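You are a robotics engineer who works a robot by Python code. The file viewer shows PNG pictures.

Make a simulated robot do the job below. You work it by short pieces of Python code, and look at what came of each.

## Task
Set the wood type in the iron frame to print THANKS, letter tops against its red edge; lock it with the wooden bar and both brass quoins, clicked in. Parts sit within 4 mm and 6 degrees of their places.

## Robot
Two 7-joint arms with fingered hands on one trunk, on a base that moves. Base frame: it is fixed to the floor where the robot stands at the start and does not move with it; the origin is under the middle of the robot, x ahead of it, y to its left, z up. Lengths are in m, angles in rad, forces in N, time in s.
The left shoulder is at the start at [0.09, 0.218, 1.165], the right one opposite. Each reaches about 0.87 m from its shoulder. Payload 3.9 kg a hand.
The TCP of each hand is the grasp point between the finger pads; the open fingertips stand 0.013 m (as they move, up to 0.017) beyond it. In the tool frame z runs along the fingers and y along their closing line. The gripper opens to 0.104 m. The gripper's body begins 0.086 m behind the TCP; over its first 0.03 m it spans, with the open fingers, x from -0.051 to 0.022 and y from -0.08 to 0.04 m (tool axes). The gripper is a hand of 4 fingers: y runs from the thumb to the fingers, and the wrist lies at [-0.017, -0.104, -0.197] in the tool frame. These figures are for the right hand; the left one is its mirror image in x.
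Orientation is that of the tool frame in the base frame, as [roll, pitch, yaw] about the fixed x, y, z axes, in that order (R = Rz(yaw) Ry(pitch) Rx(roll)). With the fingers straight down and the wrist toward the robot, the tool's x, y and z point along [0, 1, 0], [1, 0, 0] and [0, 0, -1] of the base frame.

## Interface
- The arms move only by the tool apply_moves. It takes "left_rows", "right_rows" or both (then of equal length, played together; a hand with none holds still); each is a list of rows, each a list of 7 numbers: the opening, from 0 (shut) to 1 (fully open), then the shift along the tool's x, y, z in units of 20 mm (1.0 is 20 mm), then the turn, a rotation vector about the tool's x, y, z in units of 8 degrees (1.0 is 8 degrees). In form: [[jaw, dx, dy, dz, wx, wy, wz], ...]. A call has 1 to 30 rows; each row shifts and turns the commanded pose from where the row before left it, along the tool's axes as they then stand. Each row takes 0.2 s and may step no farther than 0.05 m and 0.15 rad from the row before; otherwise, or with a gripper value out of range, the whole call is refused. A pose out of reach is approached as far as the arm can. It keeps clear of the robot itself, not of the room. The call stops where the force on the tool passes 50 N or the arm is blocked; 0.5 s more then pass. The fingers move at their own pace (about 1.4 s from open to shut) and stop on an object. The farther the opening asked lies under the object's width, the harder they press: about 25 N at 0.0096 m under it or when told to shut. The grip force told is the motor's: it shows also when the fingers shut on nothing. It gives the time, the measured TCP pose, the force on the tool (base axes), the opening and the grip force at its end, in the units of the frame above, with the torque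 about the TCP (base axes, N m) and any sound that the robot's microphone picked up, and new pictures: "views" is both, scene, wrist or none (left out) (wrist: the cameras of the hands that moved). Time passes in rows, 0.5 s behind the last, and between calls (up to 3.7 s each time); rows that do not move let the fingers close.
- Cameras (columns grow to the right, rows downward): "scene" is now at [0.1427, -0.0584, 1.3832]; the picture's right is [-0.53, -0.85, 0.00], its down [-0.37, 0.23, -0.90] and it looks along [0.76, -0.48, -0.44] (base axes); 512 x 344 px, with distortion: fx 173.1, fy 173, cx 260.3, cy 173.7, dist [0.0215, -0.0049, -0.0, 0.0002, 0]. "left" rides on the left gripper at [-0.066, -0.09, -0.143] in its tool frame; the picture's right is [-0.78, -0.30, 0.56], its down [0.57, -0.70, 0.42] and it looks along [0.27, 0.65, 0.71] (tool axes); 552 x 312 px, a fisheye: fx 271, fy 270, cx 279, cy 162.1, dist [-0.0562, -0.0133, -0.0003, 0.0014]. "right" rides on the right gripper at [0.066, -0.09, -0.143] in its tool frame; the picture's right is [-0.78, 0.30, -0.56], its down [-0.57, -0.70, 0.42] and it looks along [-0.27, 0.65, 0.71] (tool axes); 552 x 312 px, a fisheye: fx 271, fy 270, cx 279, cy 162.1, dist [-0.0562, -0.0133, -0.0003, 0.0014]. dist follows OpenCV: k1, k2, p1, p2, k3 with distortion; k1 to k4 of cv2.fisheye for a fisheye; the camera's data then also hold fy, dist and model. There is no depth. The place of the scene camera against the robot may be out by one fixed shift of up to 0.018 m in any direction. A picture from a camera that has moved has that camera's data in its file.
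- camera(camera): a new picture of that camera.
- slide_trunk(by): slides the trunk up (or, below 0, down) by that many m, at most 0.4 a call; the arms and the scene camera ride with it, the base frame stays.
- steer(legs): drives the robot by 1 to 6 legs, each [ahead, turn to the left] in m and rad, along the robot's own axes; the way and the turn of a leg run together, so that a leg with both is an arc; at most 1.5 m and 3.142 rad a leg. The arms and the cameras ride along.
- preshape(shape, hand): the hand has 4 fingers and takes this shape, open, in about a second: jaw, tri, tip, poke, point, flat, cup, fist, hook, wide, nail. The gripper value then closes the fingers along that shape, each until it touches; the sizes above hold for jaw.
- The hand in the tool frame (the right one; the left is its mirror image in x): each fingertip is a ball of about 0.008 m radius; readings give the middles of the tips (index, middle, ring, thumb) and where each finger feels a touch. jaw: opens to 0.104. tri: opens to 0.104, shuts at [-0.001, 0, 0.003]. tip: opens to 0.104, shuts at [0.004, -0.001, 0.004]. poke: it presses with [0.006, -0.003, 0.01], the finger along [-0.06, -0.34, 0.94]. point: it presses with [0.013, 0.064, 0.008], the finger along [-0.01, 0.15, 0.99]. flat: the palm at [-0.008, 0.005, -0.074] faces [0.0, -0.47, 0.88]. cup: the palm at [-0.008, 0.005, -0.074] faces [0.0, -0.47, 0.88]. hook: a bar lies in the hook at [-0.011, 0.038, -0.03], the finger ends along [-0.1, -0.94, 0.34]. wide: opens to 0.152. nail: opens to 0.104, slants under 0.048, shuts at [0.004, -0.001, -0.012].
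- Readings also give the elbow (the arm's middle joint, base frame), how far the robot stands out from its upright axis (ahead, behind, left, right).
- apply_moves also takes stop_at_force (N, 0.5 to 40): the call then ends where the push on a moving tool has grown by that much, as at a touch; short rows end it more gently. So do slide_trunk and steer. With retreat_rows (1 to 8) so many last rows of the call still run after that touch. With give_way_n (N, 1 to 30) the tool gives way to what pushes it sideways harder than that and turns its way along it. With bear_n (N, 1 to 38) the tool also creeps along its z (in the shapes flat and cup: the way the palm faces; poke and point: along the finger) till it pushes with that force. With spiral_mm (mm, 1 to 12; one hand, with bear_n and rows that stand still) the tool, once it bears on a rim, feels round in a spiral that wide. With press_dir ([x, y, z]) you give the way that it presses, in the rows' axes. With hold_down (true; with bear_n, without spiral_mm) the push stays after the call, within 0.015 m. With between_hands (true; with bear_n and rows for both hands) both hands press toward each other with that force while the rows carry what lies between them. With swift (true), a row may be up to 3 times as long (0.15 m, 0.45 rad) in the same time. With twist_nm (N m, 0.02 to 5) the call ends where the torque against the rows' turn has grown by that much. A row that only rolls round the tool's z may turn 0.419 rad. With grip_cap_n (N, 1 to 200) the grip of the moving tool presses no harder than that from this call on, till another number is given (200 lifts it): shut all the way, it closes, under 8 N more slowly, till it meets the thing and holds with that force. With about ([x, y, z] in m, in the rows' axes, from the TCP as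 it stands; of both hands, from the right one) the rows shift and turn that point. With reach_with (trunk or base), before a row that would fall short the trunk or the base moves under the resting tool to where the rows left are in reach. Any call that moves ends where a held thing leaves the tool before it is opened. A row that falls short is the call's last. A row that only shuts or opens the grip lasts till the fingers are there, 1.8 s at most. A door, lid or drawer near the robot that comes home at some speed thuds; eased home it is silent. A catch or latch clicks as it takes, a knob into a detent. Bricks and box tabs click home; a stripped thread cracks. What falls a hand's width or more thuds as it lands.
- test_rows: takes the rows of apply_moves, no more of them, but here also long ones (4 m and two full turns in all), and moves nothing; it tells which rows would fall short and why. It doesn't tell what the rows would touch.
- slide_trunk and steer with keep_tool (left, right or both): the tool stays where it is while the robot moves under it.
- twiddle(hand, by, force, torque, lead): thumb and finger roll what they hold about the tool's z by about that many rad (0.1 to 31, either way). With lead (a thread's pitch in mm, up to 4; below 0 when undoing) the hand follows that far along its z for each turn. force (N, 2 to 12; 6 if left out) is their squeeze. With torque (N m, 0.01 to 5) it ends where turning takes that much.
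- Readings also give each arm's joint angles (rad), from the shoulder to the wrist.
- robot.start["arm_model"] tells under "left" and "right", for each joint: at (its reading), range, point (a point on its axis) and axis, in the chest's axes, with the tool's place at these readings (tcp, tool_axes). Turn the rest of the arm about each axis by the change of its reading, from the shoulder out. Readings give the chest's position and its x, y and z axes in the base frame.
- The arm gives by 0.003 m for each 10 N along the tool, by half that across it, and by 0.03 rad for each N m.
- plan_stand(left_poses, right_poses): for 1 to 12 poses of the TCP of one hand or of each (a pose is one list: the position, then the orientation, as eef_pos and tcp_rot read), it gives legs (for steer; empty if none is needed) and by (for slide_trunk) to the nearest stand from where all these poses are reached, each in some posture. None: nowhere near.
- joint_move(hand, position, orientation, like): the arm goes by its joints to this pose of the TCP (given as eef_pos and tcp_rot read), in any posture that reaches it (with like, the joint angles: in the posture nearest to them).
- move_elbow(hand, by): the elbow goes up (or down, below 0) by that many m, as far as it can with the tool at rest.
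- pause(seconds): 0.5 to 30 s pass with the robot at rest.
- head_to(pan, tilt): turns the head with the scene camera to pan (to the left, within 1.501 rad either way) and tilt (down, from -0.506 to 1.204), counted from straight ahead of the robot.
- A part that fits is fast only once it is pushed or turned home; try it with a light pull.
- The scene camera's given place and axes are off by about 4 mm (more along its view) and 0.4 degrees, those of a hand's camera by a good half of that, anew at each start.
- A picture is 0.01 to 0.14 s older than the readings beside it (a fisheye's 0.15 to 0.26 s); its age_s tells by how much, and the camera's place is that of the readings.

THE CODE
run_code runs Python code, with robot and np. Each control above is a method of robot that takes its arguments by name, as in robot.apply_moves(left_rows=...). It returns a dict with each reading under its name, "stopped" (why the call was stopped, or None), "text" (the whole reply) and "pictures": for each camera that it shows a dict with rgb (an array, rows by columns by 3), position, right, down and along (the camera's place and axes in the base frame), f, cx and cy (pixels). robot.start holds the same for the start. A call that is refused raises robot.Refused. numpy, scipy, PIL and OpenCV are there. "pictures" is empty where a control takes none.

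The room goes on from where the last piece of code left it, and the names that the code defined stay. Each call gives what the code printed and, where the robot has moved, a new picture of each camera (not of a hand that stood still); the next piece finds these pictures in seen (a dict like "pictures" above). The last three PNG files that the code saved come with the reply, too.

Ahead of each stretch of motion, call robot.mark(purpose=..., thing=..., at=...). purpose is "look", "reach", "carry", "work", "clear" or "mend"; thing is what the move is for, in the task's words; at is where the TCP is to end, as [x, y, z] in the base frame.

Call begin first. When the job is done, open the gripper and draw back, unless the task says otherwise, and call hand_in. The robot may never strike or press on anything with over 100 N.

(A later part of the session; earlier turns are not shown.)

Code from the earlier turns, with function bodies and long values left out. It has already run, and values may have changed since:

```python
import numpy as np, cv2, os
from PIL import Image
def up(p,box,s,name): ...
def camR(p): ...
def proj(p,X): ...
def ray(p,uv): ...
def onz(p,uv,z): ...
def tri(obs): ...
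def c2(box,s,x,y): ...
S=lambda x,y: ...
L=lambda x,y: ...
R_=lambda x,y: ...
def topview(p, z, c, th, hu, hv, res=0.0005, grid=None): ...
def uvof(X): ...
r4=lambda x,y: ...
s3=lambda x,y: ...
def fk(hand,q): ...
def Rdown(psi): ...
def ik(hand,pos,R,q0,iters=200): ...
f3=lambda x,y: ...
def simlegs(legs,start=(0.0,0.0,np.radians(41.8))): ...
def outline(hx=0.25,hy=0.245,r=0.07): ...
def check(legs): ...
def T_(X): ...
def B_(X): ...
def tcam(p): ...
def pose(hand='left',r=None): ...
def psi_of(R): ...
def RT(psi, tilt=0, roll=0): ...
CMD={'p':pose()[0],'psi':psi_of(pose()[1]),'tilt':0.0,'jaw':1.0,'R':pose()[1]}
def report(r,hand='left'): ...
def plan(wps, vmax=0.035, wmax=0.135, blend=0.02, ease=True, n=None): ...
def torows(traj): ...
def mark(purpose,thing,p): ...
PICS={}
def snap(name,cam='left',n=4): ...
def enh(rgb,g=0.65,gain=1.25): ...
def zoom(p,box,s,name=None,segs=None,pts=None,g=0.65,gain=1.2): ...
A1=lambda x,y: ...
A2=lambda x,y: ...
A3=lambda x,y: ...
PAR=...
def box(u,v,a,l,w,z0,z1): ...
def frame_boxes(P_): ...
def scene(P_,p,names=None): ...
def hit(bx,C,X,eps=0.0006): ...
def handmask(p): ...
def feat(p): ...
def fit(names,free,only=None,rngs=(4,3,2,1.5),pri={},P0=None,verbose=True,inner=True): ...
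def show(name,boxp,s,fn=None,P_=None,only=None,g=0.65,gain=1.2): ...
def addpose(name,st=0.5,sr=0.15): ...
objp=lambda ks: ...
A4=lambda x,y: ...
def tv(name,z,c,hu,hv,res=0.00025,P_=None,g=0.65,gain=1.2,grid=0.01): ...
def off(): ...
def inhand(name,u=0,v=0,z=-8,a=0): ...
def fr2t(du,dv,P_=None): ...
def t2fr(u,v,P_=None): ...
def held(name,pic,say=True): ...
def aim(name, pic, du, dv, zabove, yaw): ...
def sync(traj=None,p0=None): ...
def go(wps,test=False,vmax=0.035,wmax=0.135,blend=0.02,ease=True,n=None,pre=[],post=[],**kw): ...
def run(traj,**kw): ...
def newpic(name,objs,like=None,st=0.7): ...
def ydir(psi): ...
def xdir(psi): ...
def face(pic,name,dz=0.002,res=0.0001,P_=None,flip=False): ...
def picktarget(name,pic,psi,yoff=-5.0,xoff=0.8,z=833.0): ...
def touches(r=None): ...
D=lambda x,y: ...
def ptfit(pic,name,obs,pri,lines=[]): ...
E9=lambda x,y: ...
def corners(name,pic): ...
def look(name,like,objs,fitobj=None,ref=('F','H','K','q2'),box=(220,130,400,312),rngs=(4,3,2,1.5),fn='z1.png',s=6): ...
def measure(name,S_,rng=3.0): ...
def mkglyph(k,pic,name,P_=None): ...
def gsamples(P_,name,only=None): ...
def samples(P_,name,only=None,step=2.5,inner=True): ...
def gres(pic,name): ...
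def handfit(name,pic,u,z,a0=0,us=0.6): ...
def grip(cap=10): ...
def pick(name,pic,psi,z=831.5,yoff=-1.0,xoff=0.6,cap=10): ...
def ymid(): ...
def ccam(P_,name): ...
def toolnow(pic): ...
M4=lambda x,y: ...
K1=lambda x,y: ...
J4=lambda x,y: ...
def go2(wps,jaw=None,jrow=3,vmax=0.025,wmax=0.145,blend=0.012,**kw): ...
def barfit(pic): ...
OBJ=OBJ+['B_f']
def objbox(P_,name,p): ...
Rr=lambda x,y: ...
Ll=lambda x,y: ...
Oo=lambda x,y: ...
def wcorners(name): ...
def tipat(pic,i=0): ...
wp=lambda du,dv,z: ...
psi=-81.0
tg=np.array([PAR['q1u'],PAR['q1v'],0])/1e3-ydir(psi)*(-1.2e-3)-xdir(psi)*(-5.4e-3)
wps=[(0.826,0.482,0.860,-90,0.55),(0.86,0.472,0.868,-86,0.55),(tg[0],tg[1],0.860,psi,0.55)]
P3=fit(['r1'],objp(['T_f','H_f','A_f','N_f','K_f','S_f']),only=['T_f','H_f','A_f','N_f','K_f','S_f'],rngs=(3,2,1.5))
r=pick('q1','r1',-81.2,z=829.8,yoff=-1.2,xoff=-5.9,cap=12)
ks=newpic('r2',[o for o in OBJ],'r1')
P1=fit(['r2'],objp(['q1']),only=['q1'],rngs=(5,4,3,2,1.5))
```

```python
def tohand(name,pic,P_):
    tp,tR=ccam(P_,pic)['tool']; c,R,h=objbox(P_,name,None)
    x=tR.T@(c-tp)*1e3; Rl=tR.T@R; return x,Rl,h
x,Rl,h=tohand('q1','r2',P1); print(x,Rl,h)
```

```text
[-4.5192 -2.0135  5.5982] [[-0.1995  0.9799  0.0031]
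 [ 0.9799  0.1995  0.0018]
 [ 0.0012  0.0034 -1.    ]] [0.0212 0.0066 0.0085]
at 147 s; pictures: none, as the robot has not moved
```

```python
inhand('q1_h',-2.0,-4.5,-5.6,-11.5); held('q1_h','r2')
tg,psi=aim('q1_h','r2',74.6,51.8,19.0,-90); print(tg,psi,off())
tc=tg-off()*0.7; p0=CMD['p']
mark('carry','left brass quoin',(tg[0],tg[1],tg[2]-0.019))
wps=[(p0[0],p0[1],0.848,CMD['psi'],0),(p0[0]-0.02,p0[1]-0.015,0.858,CMD['psi'],0),(tc[0]+0.008,tc[1]+0.006,0.858,psi,0),(tc[0],tc[1],tc[2],psi,0)]
r=go(wps,vmax=0.016,blend=0.008)
OBJ=[o for o in OBJ if o!='q1']
ks=newpic('r3',OBJ+['q1_h'],'r2')
PAR.update(fit(['r3'],ks,only=['F','T_f','H_f','A_f','N_f','K_f','S_f'],rngs=(4,3,2,1.5)))
handfit('q1_h','r3',ymid(),-5.6,-11.5)
show('r3',(220,110,370,280),7,'z1.png',gain=1.5);
zoom(PICS['r3'],(220,110,370,280),7,'z2.png',gain=1.5);
```

```text
held q1_h: frame du=155.1 dv=115.5 bottom above floor=-4.7 yaw=-93.3
[0.8285 0.3894 0.853 ] -78.10202478934217 [-0.0009  0.001   0.0003]
t=149.3 stop=None p=[0.8291 0.3893 0.8529] psi=-78.20 z_ax=[ 0.0049 -0.0037 -1.    ] F=[-0.6  1.4 -1.2] Tq=[-0.01  0.04  0.01] w=0.038 gf=12.2
    left_fingertips: [[-0.0083, 0.0242, 0.0036], [0.0112, -0.0021, -0.0575], [0.0295, -0.0039, -0.0656], [-0.0005, -0.0301, 0.0035]]
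    left_touch: [[-0.0081, 0.0187, 0.0037], -, -, [-0.0007, -0.0237, 0.0028]]
    left joints allow a turn about the tool's z of: [6.283, -3.142]
r3:x=1.86(0.05) r3:y=0.85(0.06) r3:z=0.20(0.16) r3:rx=-0.04(0.05) r3:ry=0.01(0.08) r3:rz=-0.01(0.03)
rms [(910, 0.67)]
q1_hu=-2.37(0.50) q1_hv=-5.34(0.31) q1_hz=-6.91(0.66) q1_ha=-10.38(1.09) q1_hr=0.36(0.79) q1_hp=-0.03(2.11)
rms [(54, 0.45)]
held q1_h: frame du=74.3 dv=53.0 bottom above floor=19.1 yaw=-88.8
(-1, 1, -1) [80.6 74.2] 19.0
(1, 1, -1) [81.5 31.9] 19.2
(-1, -1, -1) [67.3 74. ] 18.9
(1, -1, -1) [68.2 31.6] 19.1
at 149 s; pictures: scene, left, z1.png, z2.png
```

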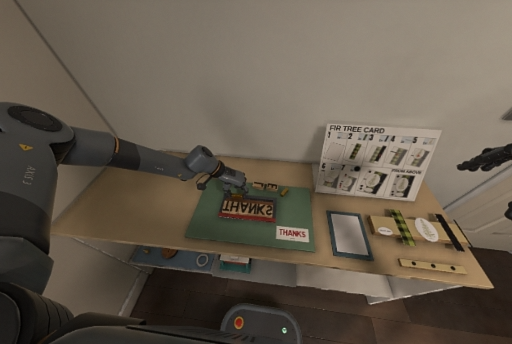

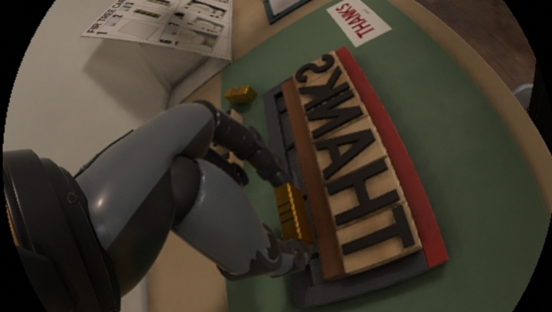

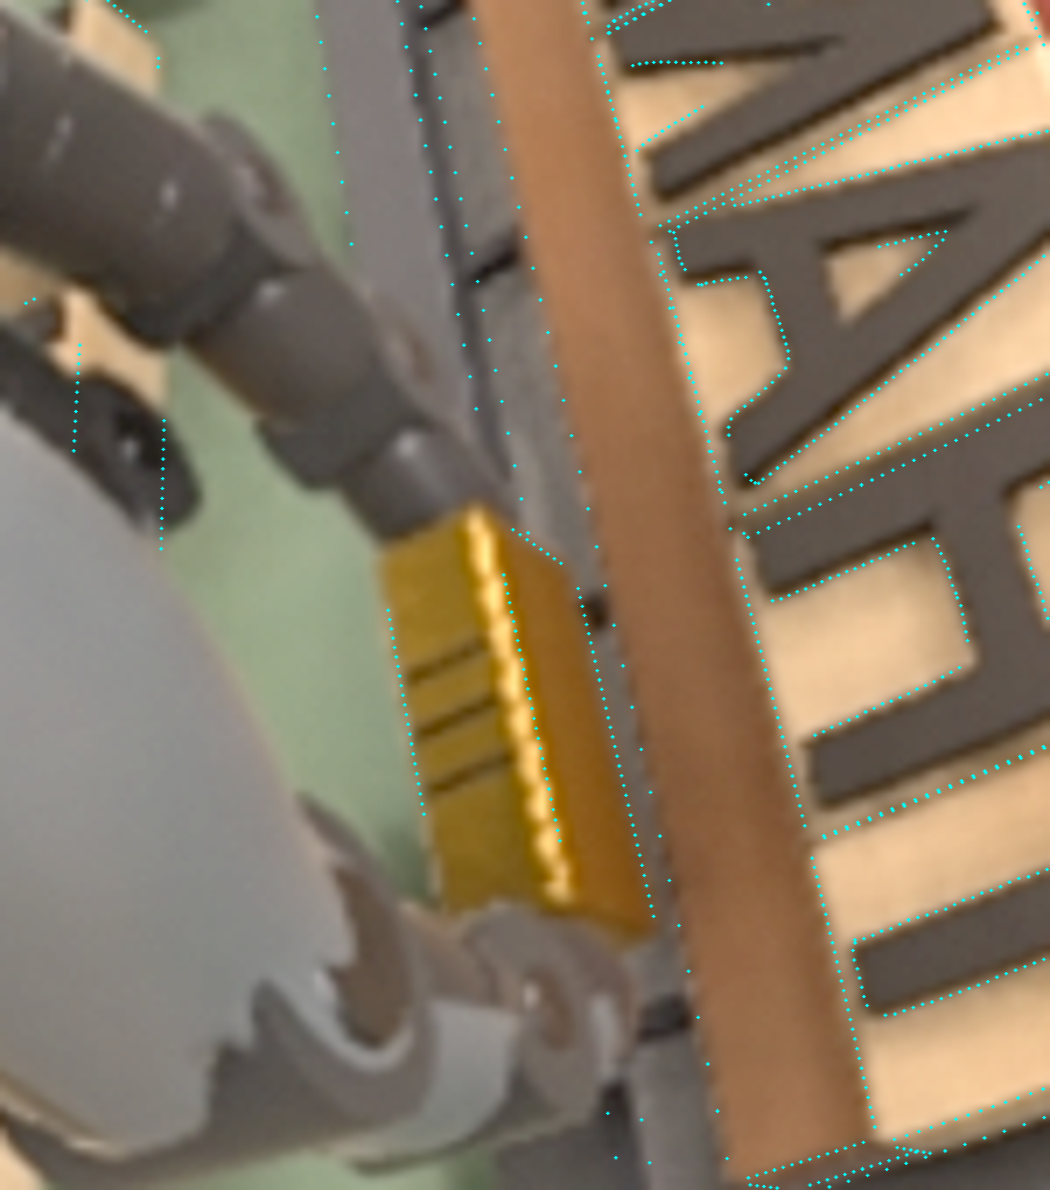

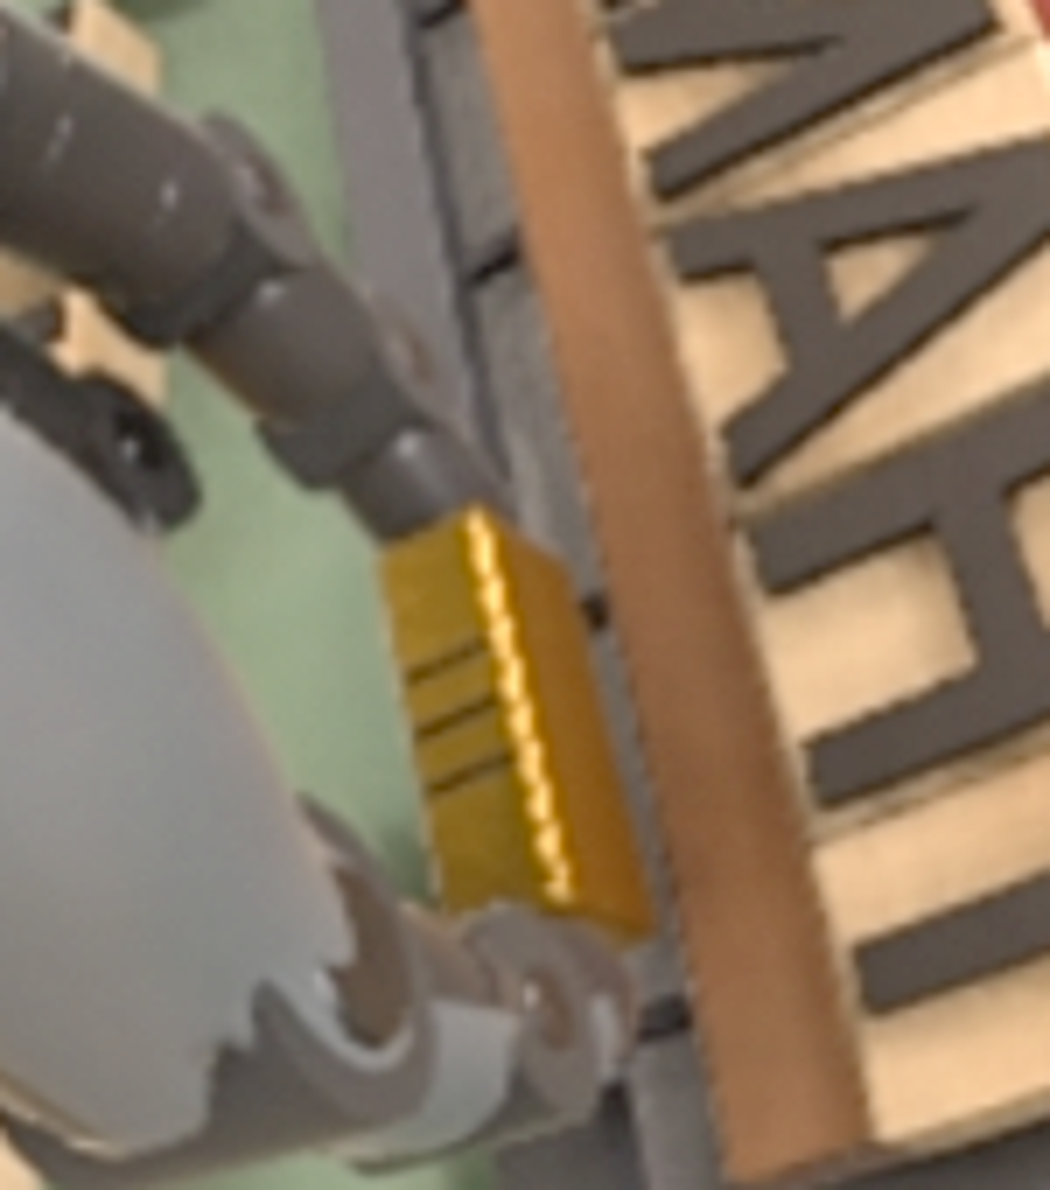

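```python
P2=fit(['r3'],['B_fu','B_fa'],only=['B_f'],rngs=(3,2,1.5)); print(t2fr(P2['B_fu'],P2['B_fv']),P2['B_fa']-PAR['fa'])
segs=[]
W=lambda du,dv,z:np.r_[fr2t(du,dv),PAR['zb']+z]/1e3
for dv in (76,27.6,-26.8,-75.1):
    for s in (-1.5,1.5): segs.append((W(70,dv+s,3),W(81.8,dv+s,3)))
    segs.append((W(70,dv-1.5,3),W(70,dv+1.5,3)))
q=ccam(PAR,'r3'); q['rgb']=PICS['r3']['rgb']
zoom(q,(270,95,340,275),7,'z1.png',segs=segs,gain=2.0);
zoom(q,(270,95,340,275),7,'z2.png',gain=2.0);
```

```text
B_fu=809.11(0.14) B_fa=90.51(0.14)
rms [(76, 0.55)]
[59.3352  0.2757] 90.18456485900589
at 149 s; pictures: z1.png, z2.png
```

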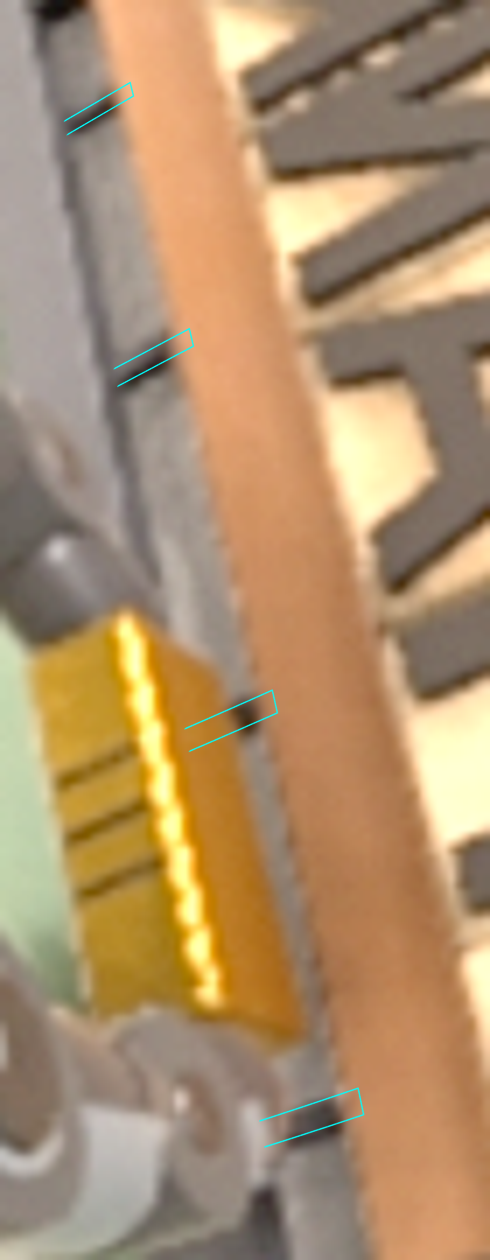

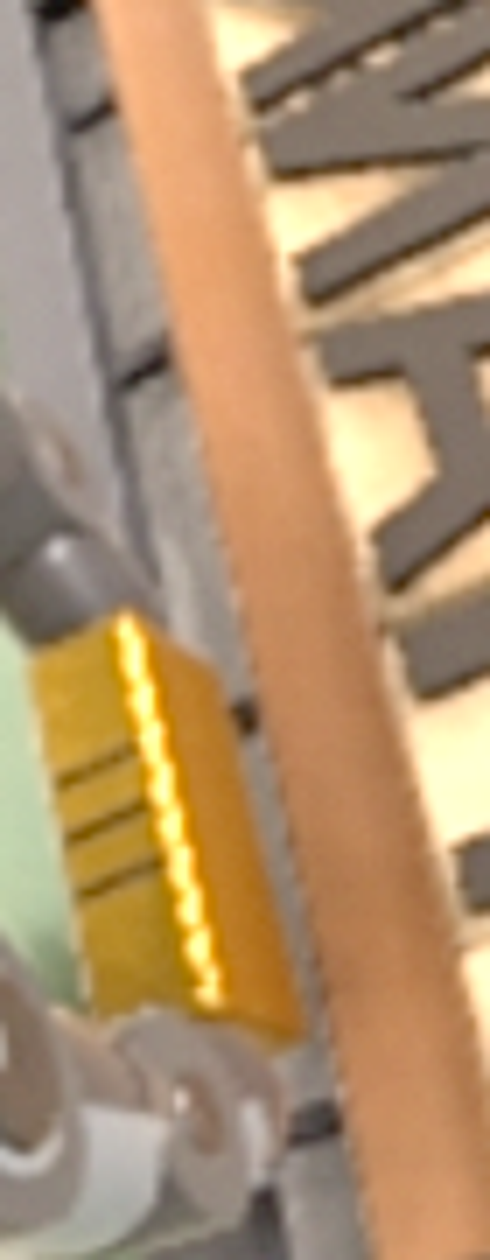

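```python
o=off(); dps=(psi_of(pose()[1])-CMD['psi']+180)%360-180
w=[]
for du,z in ((74.9,15.5),(74.3,9.5),(74.3,-1.0)):
    tg,psi=aim('q1_h','r3',du,51.8,z,-89.8); tc=tg-o; w.append((*tc,psi,0))
print(w)
r=go(w,vmax=0.004,blend=0.002,stop_at_force=4)
ks=newpic('r4',OBJ+['q1_h'],'r3')
PAR.update(fit(['r4'],ks,only=['F','T_f','H_f','A_f','N_f','K_f','S_f'],rngs=(4,3,2,1.5)))
handfit('q1_h','r4',ymid(),-6.3,-10.8)
show('r4',(220,110,370,280),7,'z1.png',gain=1.5);
zoom(PICS['r4'],(220,110,370,280),7,'z2.png',gain=1.5);
```

```text
[(np.float64(0.8296806436589637), np.float64(0.3874020567260686), np.float64(0.8492474989545766), np.float64(-79.08131076879629), 0), (np.float64(0.8290806532980154), np.float64(0.38739865573075594), np.float64(0.8432474989545766), np.float64(-79.08131076879629), 0), (np.float64(0.8290806532980154), np.float64(0.38739865573075594), np.float64(0.8327474989545767), np.float64(-79.08131076879629), 0)]
t=151.5 stop=stopped in row 8 (left hand): the force on the tool changed by as much as was asked; the commanded pose now lies on the row's line, as far along as the tool got p=[0.8291 0.3888 0.8355] psi=-79.05 z_ax=[ 0.0021 -0.0002 -1.    ] F=[ 2.4  1.5 -1.6] Tq=[ 0.06 -0.02 -0.06] w=0.0376 gf=11.5
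    left_fingertips: [[-0.0083, 0.0242, 0.0036], [0.0112, -0.0021, -0.0575], [0.0295, -0.0039, -0.0656], [-0.0005, -0.0301, 0.0035]]
    left_touch: [[-0.0074, 0.0195, 0.004], -, -, [-0.0013, -0.0245, 0.003]]
    left joints allow a turn about the tool's z of: [6.283, -3.316]
    heard: snap
    stopped in row 8 (left hand): the force on the tool changed by as much as was asked; the commanded pose now lies on the row's line, as far along as the tool got
r4:x=1.81(0.04) r4:y=0.23(0.06) r4:z=0.87(0.13) r4:rx=-0.16(0.04) r4:ry=0.06(0.07) r4:rz=-0.08(0.02)
rms [(917, 0.66)]
q1_hu=-2.45(0.58) q1_hv=-4.37(0.59) q1_hz=-6.35(0.86) q1_ha=-10.83(1.45) q1_hr=2.97(1.59) q1_hp=-0.17(2.53)
rms [(32, 0.38)]
held q1_h: frame du=75.5 dv=52.4 bottom above floor=0.7 yaw=-90.3
(-1, 1, -1) [82.7 73.5] 1.0
(1, 1, -1) [82.5 31.1] 1.2
(-1, -1, -1) [69.4 73.5] 0.3
(1, -1, -1) [69.2 31.2] 0.5
at 152 s; pictures: scene, left, z1.png, z2.png
```

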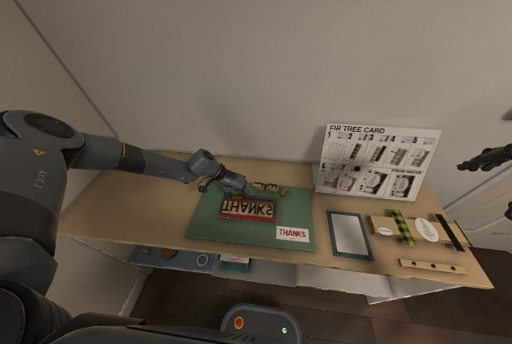

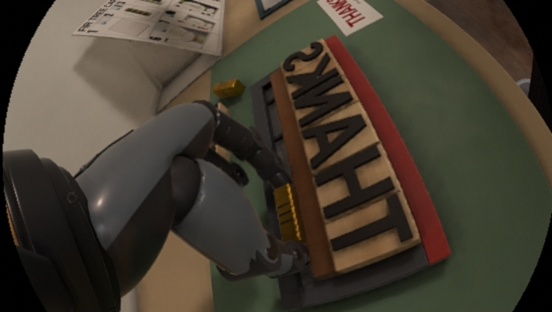

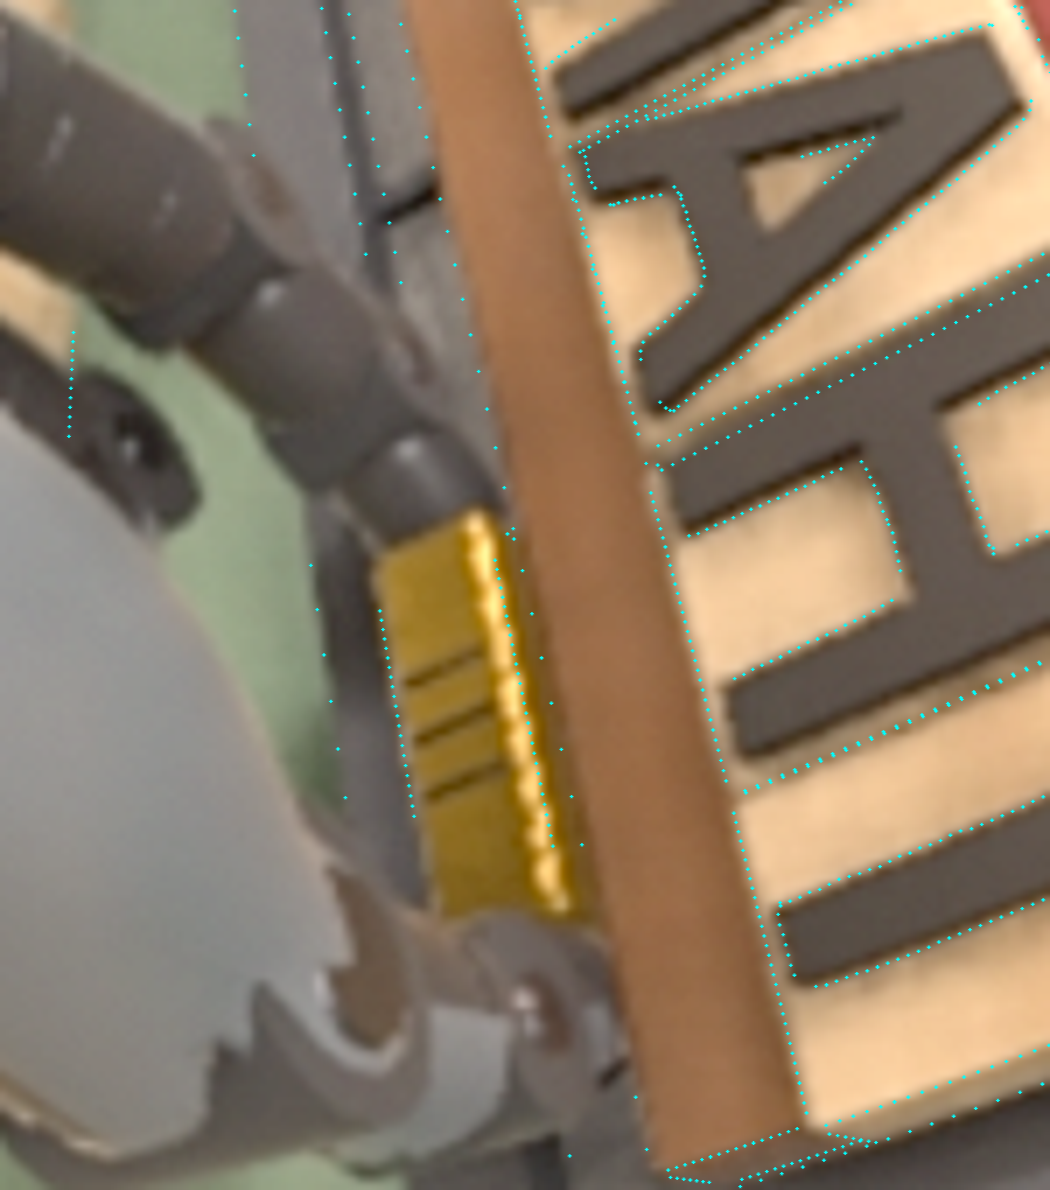

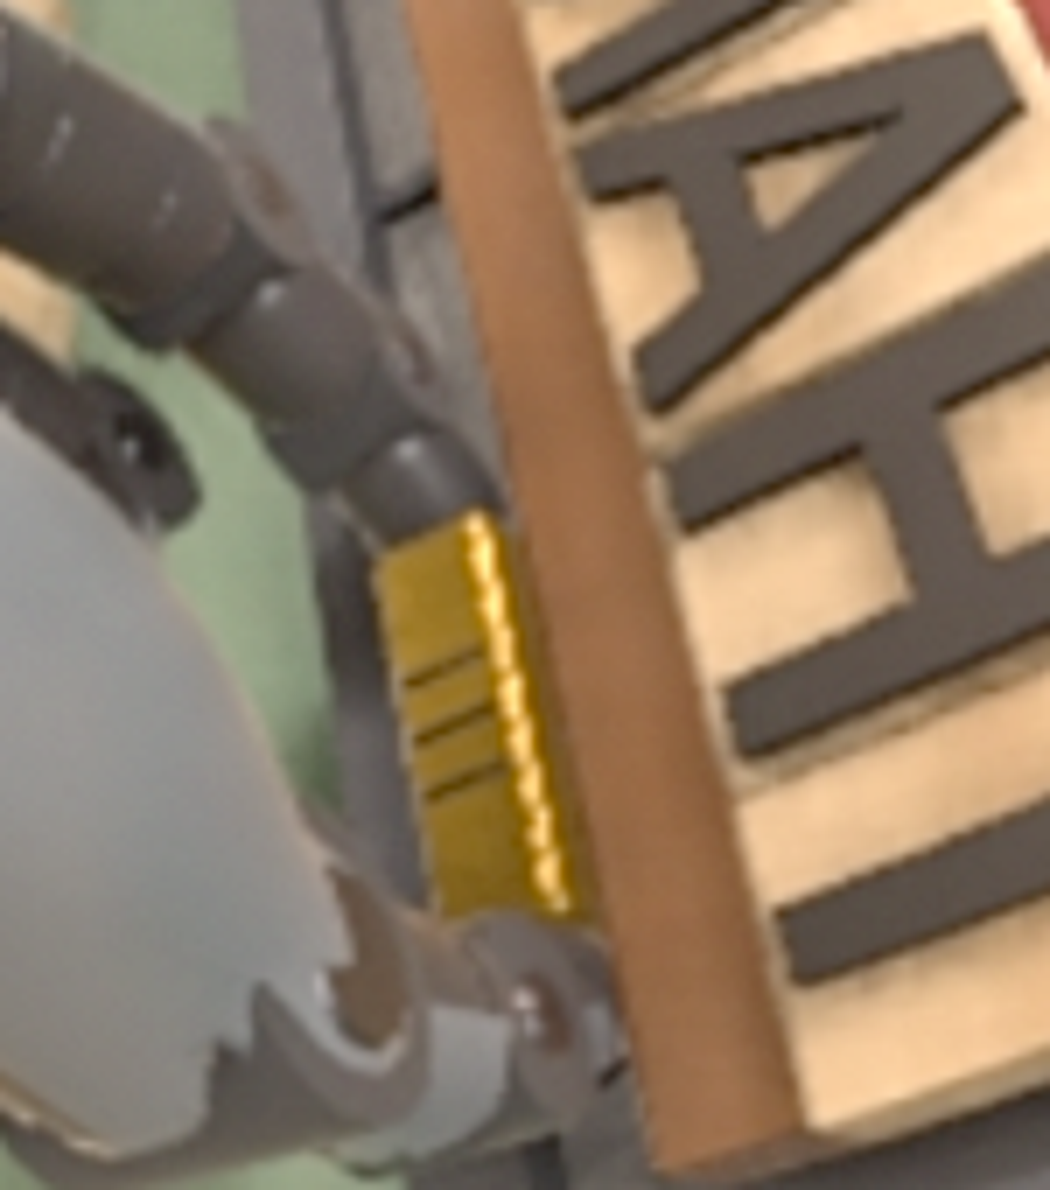

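```python
print(CMD['p'],pose()[0])
p=CMD['p'].copy(); mark('work','left brass quoin',(p[0],p[1],p[2]+0.0012))
r=run([[p[0]+0.0003,p[1],p[2]+0.0006,CMD['psi'],0,0],[p[0]+0.0005,p[1],p[2]+0.0012,CMD['psi'],0,0]],stop_at_force=2.5)
print(CMD['p'])
```

```text
[0.8291 0.3874 0.8355] [0.8291 0.3888 0.8355]
t=152.2 stop=None p=[0.8291 0.3887 0.8358] psi=-79.05 z_ax=[ 0.0021 -0.0002 -1.    ] F=[ 3.1  1.3 -2.9] Tq=[ 0.06 -0.02 -0.03] w=0.0373 gf=12.0
    left_fingertips: [[-0.0083, 0.0242, 0.0036], [0.0112, -0.0021, -0.0575], [0.0295, -0.0039, -0.0656], [-0.0005, -0.0301, 0.0035]]
    left_touch: [[-0.0079, 0.0194, 0.0042], -, -, [-0.0015, -0.0245, 0.0034]]
    left joints allow a turn about the tool's z of: [6.283, -3.316]
[0.8296 0.3874 0.8367]
at 152 s; pictures: scene
```

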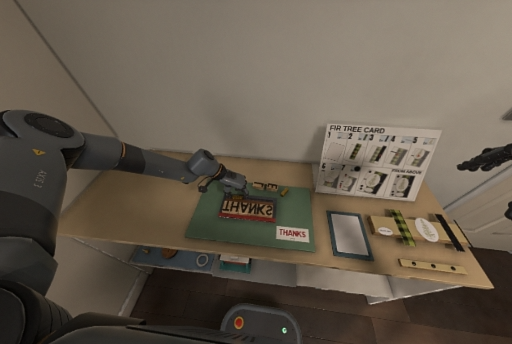

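```python
PAR.update({'q1_fu':fr2t(74.6,51.8)[0],'q1_fv':fr2t(74.6,51.8)[1],'q1_fa':-90+PAR['fa'],'q1_fz':0.})
p=CMD['p'].copy(); ps=CMD['psi']
psi=PAR['q2a']+10.8
tg=np.array([PAR['q2u'],PAR['q2v'],0])/1e3-ydir(psi)*(-2.2e-3)-xdir(psi)*(-5.0e-3); print(tg,psi)
wps=[(p[0]+0.0015,p[1],0.858,ps,0.5),(p[0]+0.01,p[1]-0.04,0.868,ps+8,0.5),(tg[0]-0.005,tg[1]+0.03,0.866,psi-6,0.5),(tg[0],tg[1],0.860,psi,0.5)]
t=go(wps,test=True,vmax=0.022,blend=0.01)
if 'every row is in reach' in t['text']:
    mark('clear','left brass quoin',(p[0]+0.0015,p[1],0.858))
    r=run([[p[0],p[1],p[2],ps,0.5,0]])
    mark('reach','right brass quoin',(tg[0],tg[1],0.8295))
    r=go(wps,vmax=0.022,blend=0.01)
    OBJ=OBJ+['q1_f']
    ks=newpic('r5',OBJ,'r4')
    Image.fromarray(enh(PICS['r5']['rgb'],0.65,1.5)).resize((1104,624),Image.BICUBIC).save('z1.png')
```

```text
[0.8851 0.198  0.    ] -21.902329671440523
12 rows; every row is in reach
left fingertips at the last pose, as now bent (base frame): [[0.793, -0.469, 0.856], [0.8, -0.437, 0.917], [0.816, -0.427, 0.925], [0.777, -0.417, 0.857]]
t=154.2 stop=None p=[0.8293 0.3885 0.8341] psi=-79.23 z_ax=[ 0.0054 -0.0016 -1.    ] F=[ 0.8 -0.6 -0.5] Tq=[-0.01 -0.02 -0.07] w=0.0535 gf=0.0
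    left_mean force: [1.29, -0.43, -0.42]
    left_fingertips: [[-0.0097, 0.0329, 0.0049], [0.0114, -0.0041, -0.0453], [0.0307, -0.0072, -0.0532], [0.0002, -0.0368, 0.0035]]
    left_touch: [-, -, -, [-0.0065, -0.0387, 0.0025]]
    left joints allow a turn about the tool's z of: [6.283, -3.316]
t=157.2 stop=None p=[0.8841 0.199  0.8602] psi=-21.93 z_ax=[ 0.0011  0.0039 -1.    ] F=[0.3 0.1 0.9] Tq=[-0.03 -0.03  0.02] w=0.0525 gf=0.0
    left_fingertips: [[-0.0097, 0.0329, 0.0049], [0.0108, -0.0025, -0.0458], [0.0307, -0.0072, -0.0532], [-0.0001, -0.035, 0.0028]]
    left joints allow a turn about the tool's z of: [1.745, -1.92]
at 157 s; pictures: scene, left, z1.png
```

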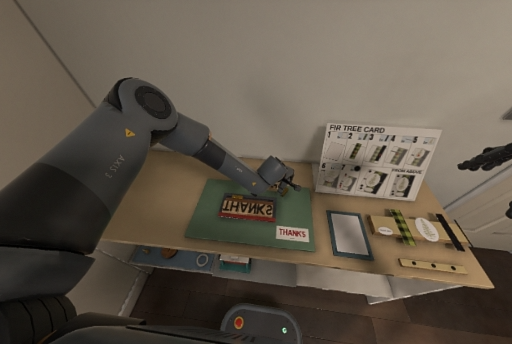

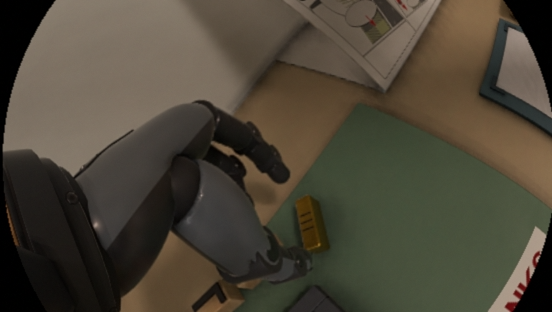

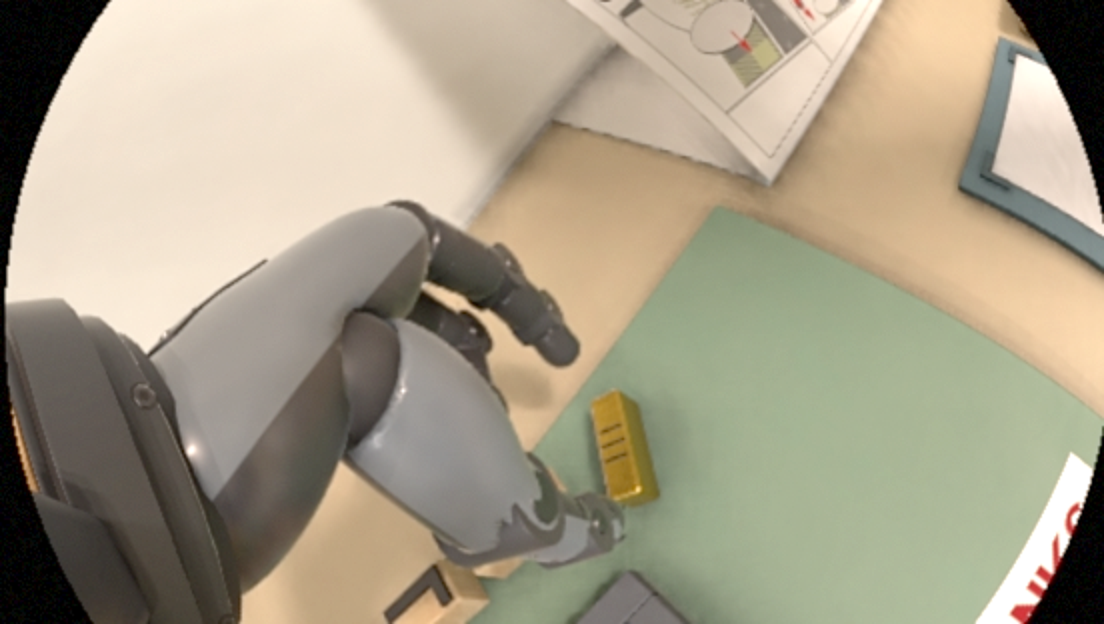

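```python
for k in ks: PAR[k]=0.
P1=fit(['r5'],objp(['q2']),only=['q2'],rngs=(6,4,3,2,1.5))
print(PAR['q2u'],PAR['q2v'],PAR['q2a'])
x,Rl,h=tohand('q2','r5',P1); print(x,Rl)
show('r5',(250,170,360,312),8,'z1.png',P_=P1,gain=1.5);
```

```text
q2u=882.95(0.12) q2v=194.37(0.09) q2a=-32.93(0.38)
rms [(72, 0.6)]
881.2355285151427 194.1798536518359 -32.70232967144052
[-5.0553  0.4789 37.5246] [[-0.1907  0.9816  0.0039]
 [ 0.9817  0.1907 -0.0003]
 [-0.001   0.0038 -1.    ]]
at 157 s; pictures: z1.png
```

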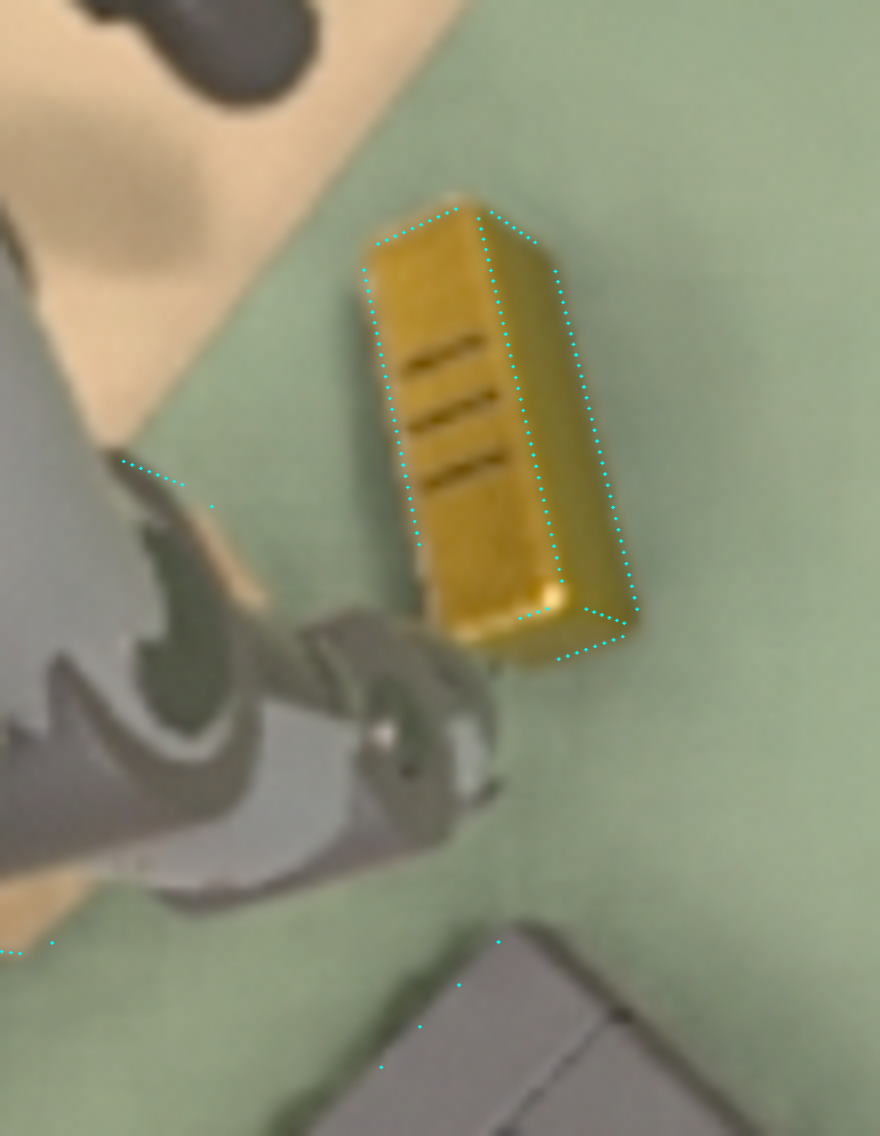

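```python
PAR.update(P1)
r=pick('q2','r5',-22.2,z=829.6,yoff=-1.6,xoff=-5.3,cap=12)
ks=newpic('r6',OBJ,'r5')
P1=fit(['r6'],objp(['q2']),only=['q2'],rngs=(5,4,3,2,1.5))
x,Rl,h=tohand('q2','r6',P1); print(x,Rl)
show('r6',(220,130,340,312),6,'z1.png',P_=P1,gain=1.5);
```

```text
[0.8862 0.1986 0.8295] [0.8841 0.199  0.8602]
t=159.1 stop=None p=[0.8856 0.2006 0.8304] psi=-21.93 z_ax=[ 0.      0.0043 -1.    ] F=[-0.4  0.6  0.7] Tq=[-0.01  0.01  0.01] w=0.0525 gf=0.0
    left_fingertips: [[-0.0097, 0.0329, 0.0049], [0.0108, -0.0025, -0.0458], [0.0307, -0.0072, -0.0532], [-0.0001, -0.035, 0.0028]]
    left joints allow a turn about the tool's z of: [1.571, -1.745]
error [-0.0006  0.002   0.0009]
t=160.8 stop=None p=[0.8858 0.2008 0.8303] psi=-21.93 z_ax=[ 0.0011  0.0039 -1.    ] F=[-0.1  0.2 -0.2] Tq=[0.02 0.03 0.01] w=0.037 gf=11.8
    left_mean force: [0.03, -0.22, -0.02]
    left_fingertips: [[-0.0086, 0.0248, 0.0041], [0.0111, -0.0026, -0.0529], [0.0303, -0.0064, -0.0609], [0.0005, -0.0293, 0.0034]]
    left_touch: [[-0.0083, 0.0195, 0.0042], -, -, [-0.0003, -0.0234, 0.0024]]
    left joints allow a turn about the tool's z of: [1.571, -1.745]
q2u=881.84(0.31) q2v=195.51(0.19) q2a=-33.94(0.45)
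rms [(55, 0.49)]
[-5.9696 -1.8762  6.4132] [[-0.2091  0.9779  0.0026]
 [ 0.9779  0.2091 -0.0017]
 [-0.0023  0.0022 -1.    ]]
at 161 s; pictures: scene, left, z1.png
```

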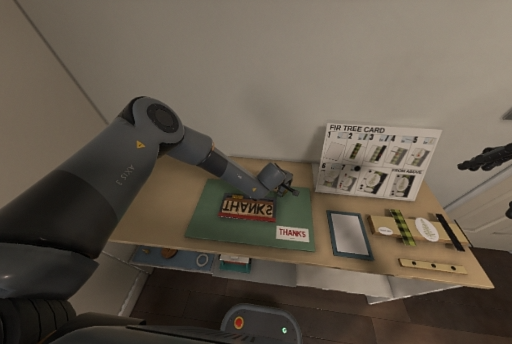

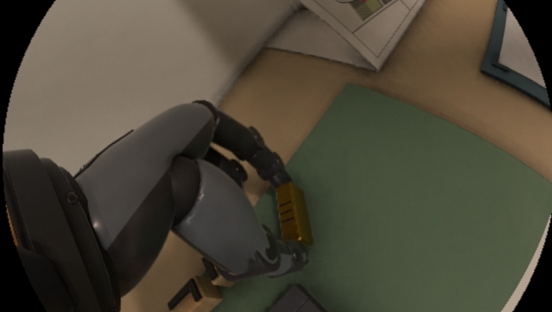

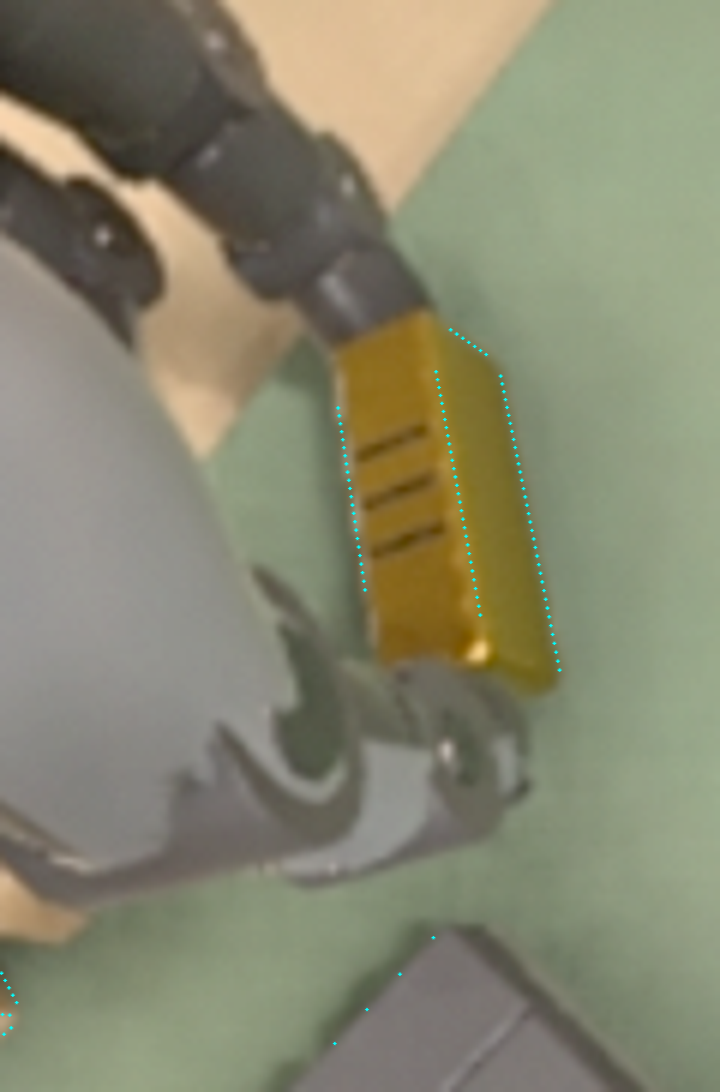

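```python
inhand('q2_h',-1.9,-6.0,-6.4,-12.0); held('q2_h','r6')
tg,psi=aim('q2_h','r6',74.6,-51.0,19.0,-90); print(tg,psi,off())
tc=tg-np.array([0.0005,0.001,0]); p0=CMD['p']; ps=CMD['psi']
mark('carry','right brass quoin',(tg[0],tg[1],tg[2]-0.019))
wps=[(p0[0],p0[1],0.850,ps,0),(p0[0]-0.012,p0[1]+0.02,0.861,ps-14,0),(tc[0]+0.008,tc[1]-0.010,0.860,psi+3,0),(tc[0],tc[1],tc[2],psi,0)]
r=go(wps,vmax=0.016,blend=0.008)
OBJ=[o for o in OBJ if o!='q2']
ks=newpic('r7',OBJ+['q2_h'],'r3')
PAR.update(fit(['r7'],ks,only=['F','T_f','H_f','A_f','N_f','K_f','S_f'],rngs=(5,4,3,2,1.5)))
handfit('q2_h','r7',ymid(),-6.4,-12)
show('r7',(220,110,400,312),6,'z1.png',gain=1.5);
zoom(PICS['r7'],(220,110,400,312),6,'z2.png',gain=1.5);
```

```text
held q2_h: frame du=131.2 dv=-144.5 bottom above floor=-4.7 yaw=-34.2
[0.8309 0.2885 0.854 ] -77.98047520467921 [-0.0011  0.0029  0.001 ]
t=163.3 stop=None p=[0.8298 0.288  0.8542] psi=-77.74 z_ax=[-0.0002 -0.0037 -1.    ] F=[-0.2  0.6 -1. ] Tq=[ 0.03 -0.02 -0.02] w=0.0369 gf=11.9
    left_fingertips: [[-0.0086, 0.0248, 0.0041], [0.0112, -0.0022, -0.0582], [0.0305, -0.005, -0.0632], [0.0005, -0.0293, 0.0034]]
    left_touch: [[-0.0086, 0.0202, 0.0041], -, -, [0.0008, -0.0245, 0.0028]]
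    left joints allow a turn about the tool's z of: [6.283, -3.142]
r7:x=3.80(0.05) r7:y=-2.24(0.06) r7:z=2.18(0.13) r7:rx=-0.30(0.07) r7:ry=-0.16(0.09) r7:rz=1.05(0.04)
rms [(597, 0.7)]
q2_hu=-1.94(0.48) q2_hv=-5.91(0.28) q2_hz=-7.49(0.61) q2_ha=-12.61(1.10) q2_hr=-0.29(0.82) q2_hp=0.38(2.02)
rms [(60, 0.44)]
held q2_h: frame du=75.8 dv=-52.8 bottom above floor=19.8 yaw=-89.7
(-1, 1, -1) [ 82.3 -31.6] 19.7
(1, 1, -1) [ 82.5 -73.9] 19.8
(-1, -1, -1) [ 69.1 -31.7] 19.8
(1, -1, -1) [ 69.3 -74. ] 19.9
at 163 s; pictures: scene, left, z1.png, z2.png
```

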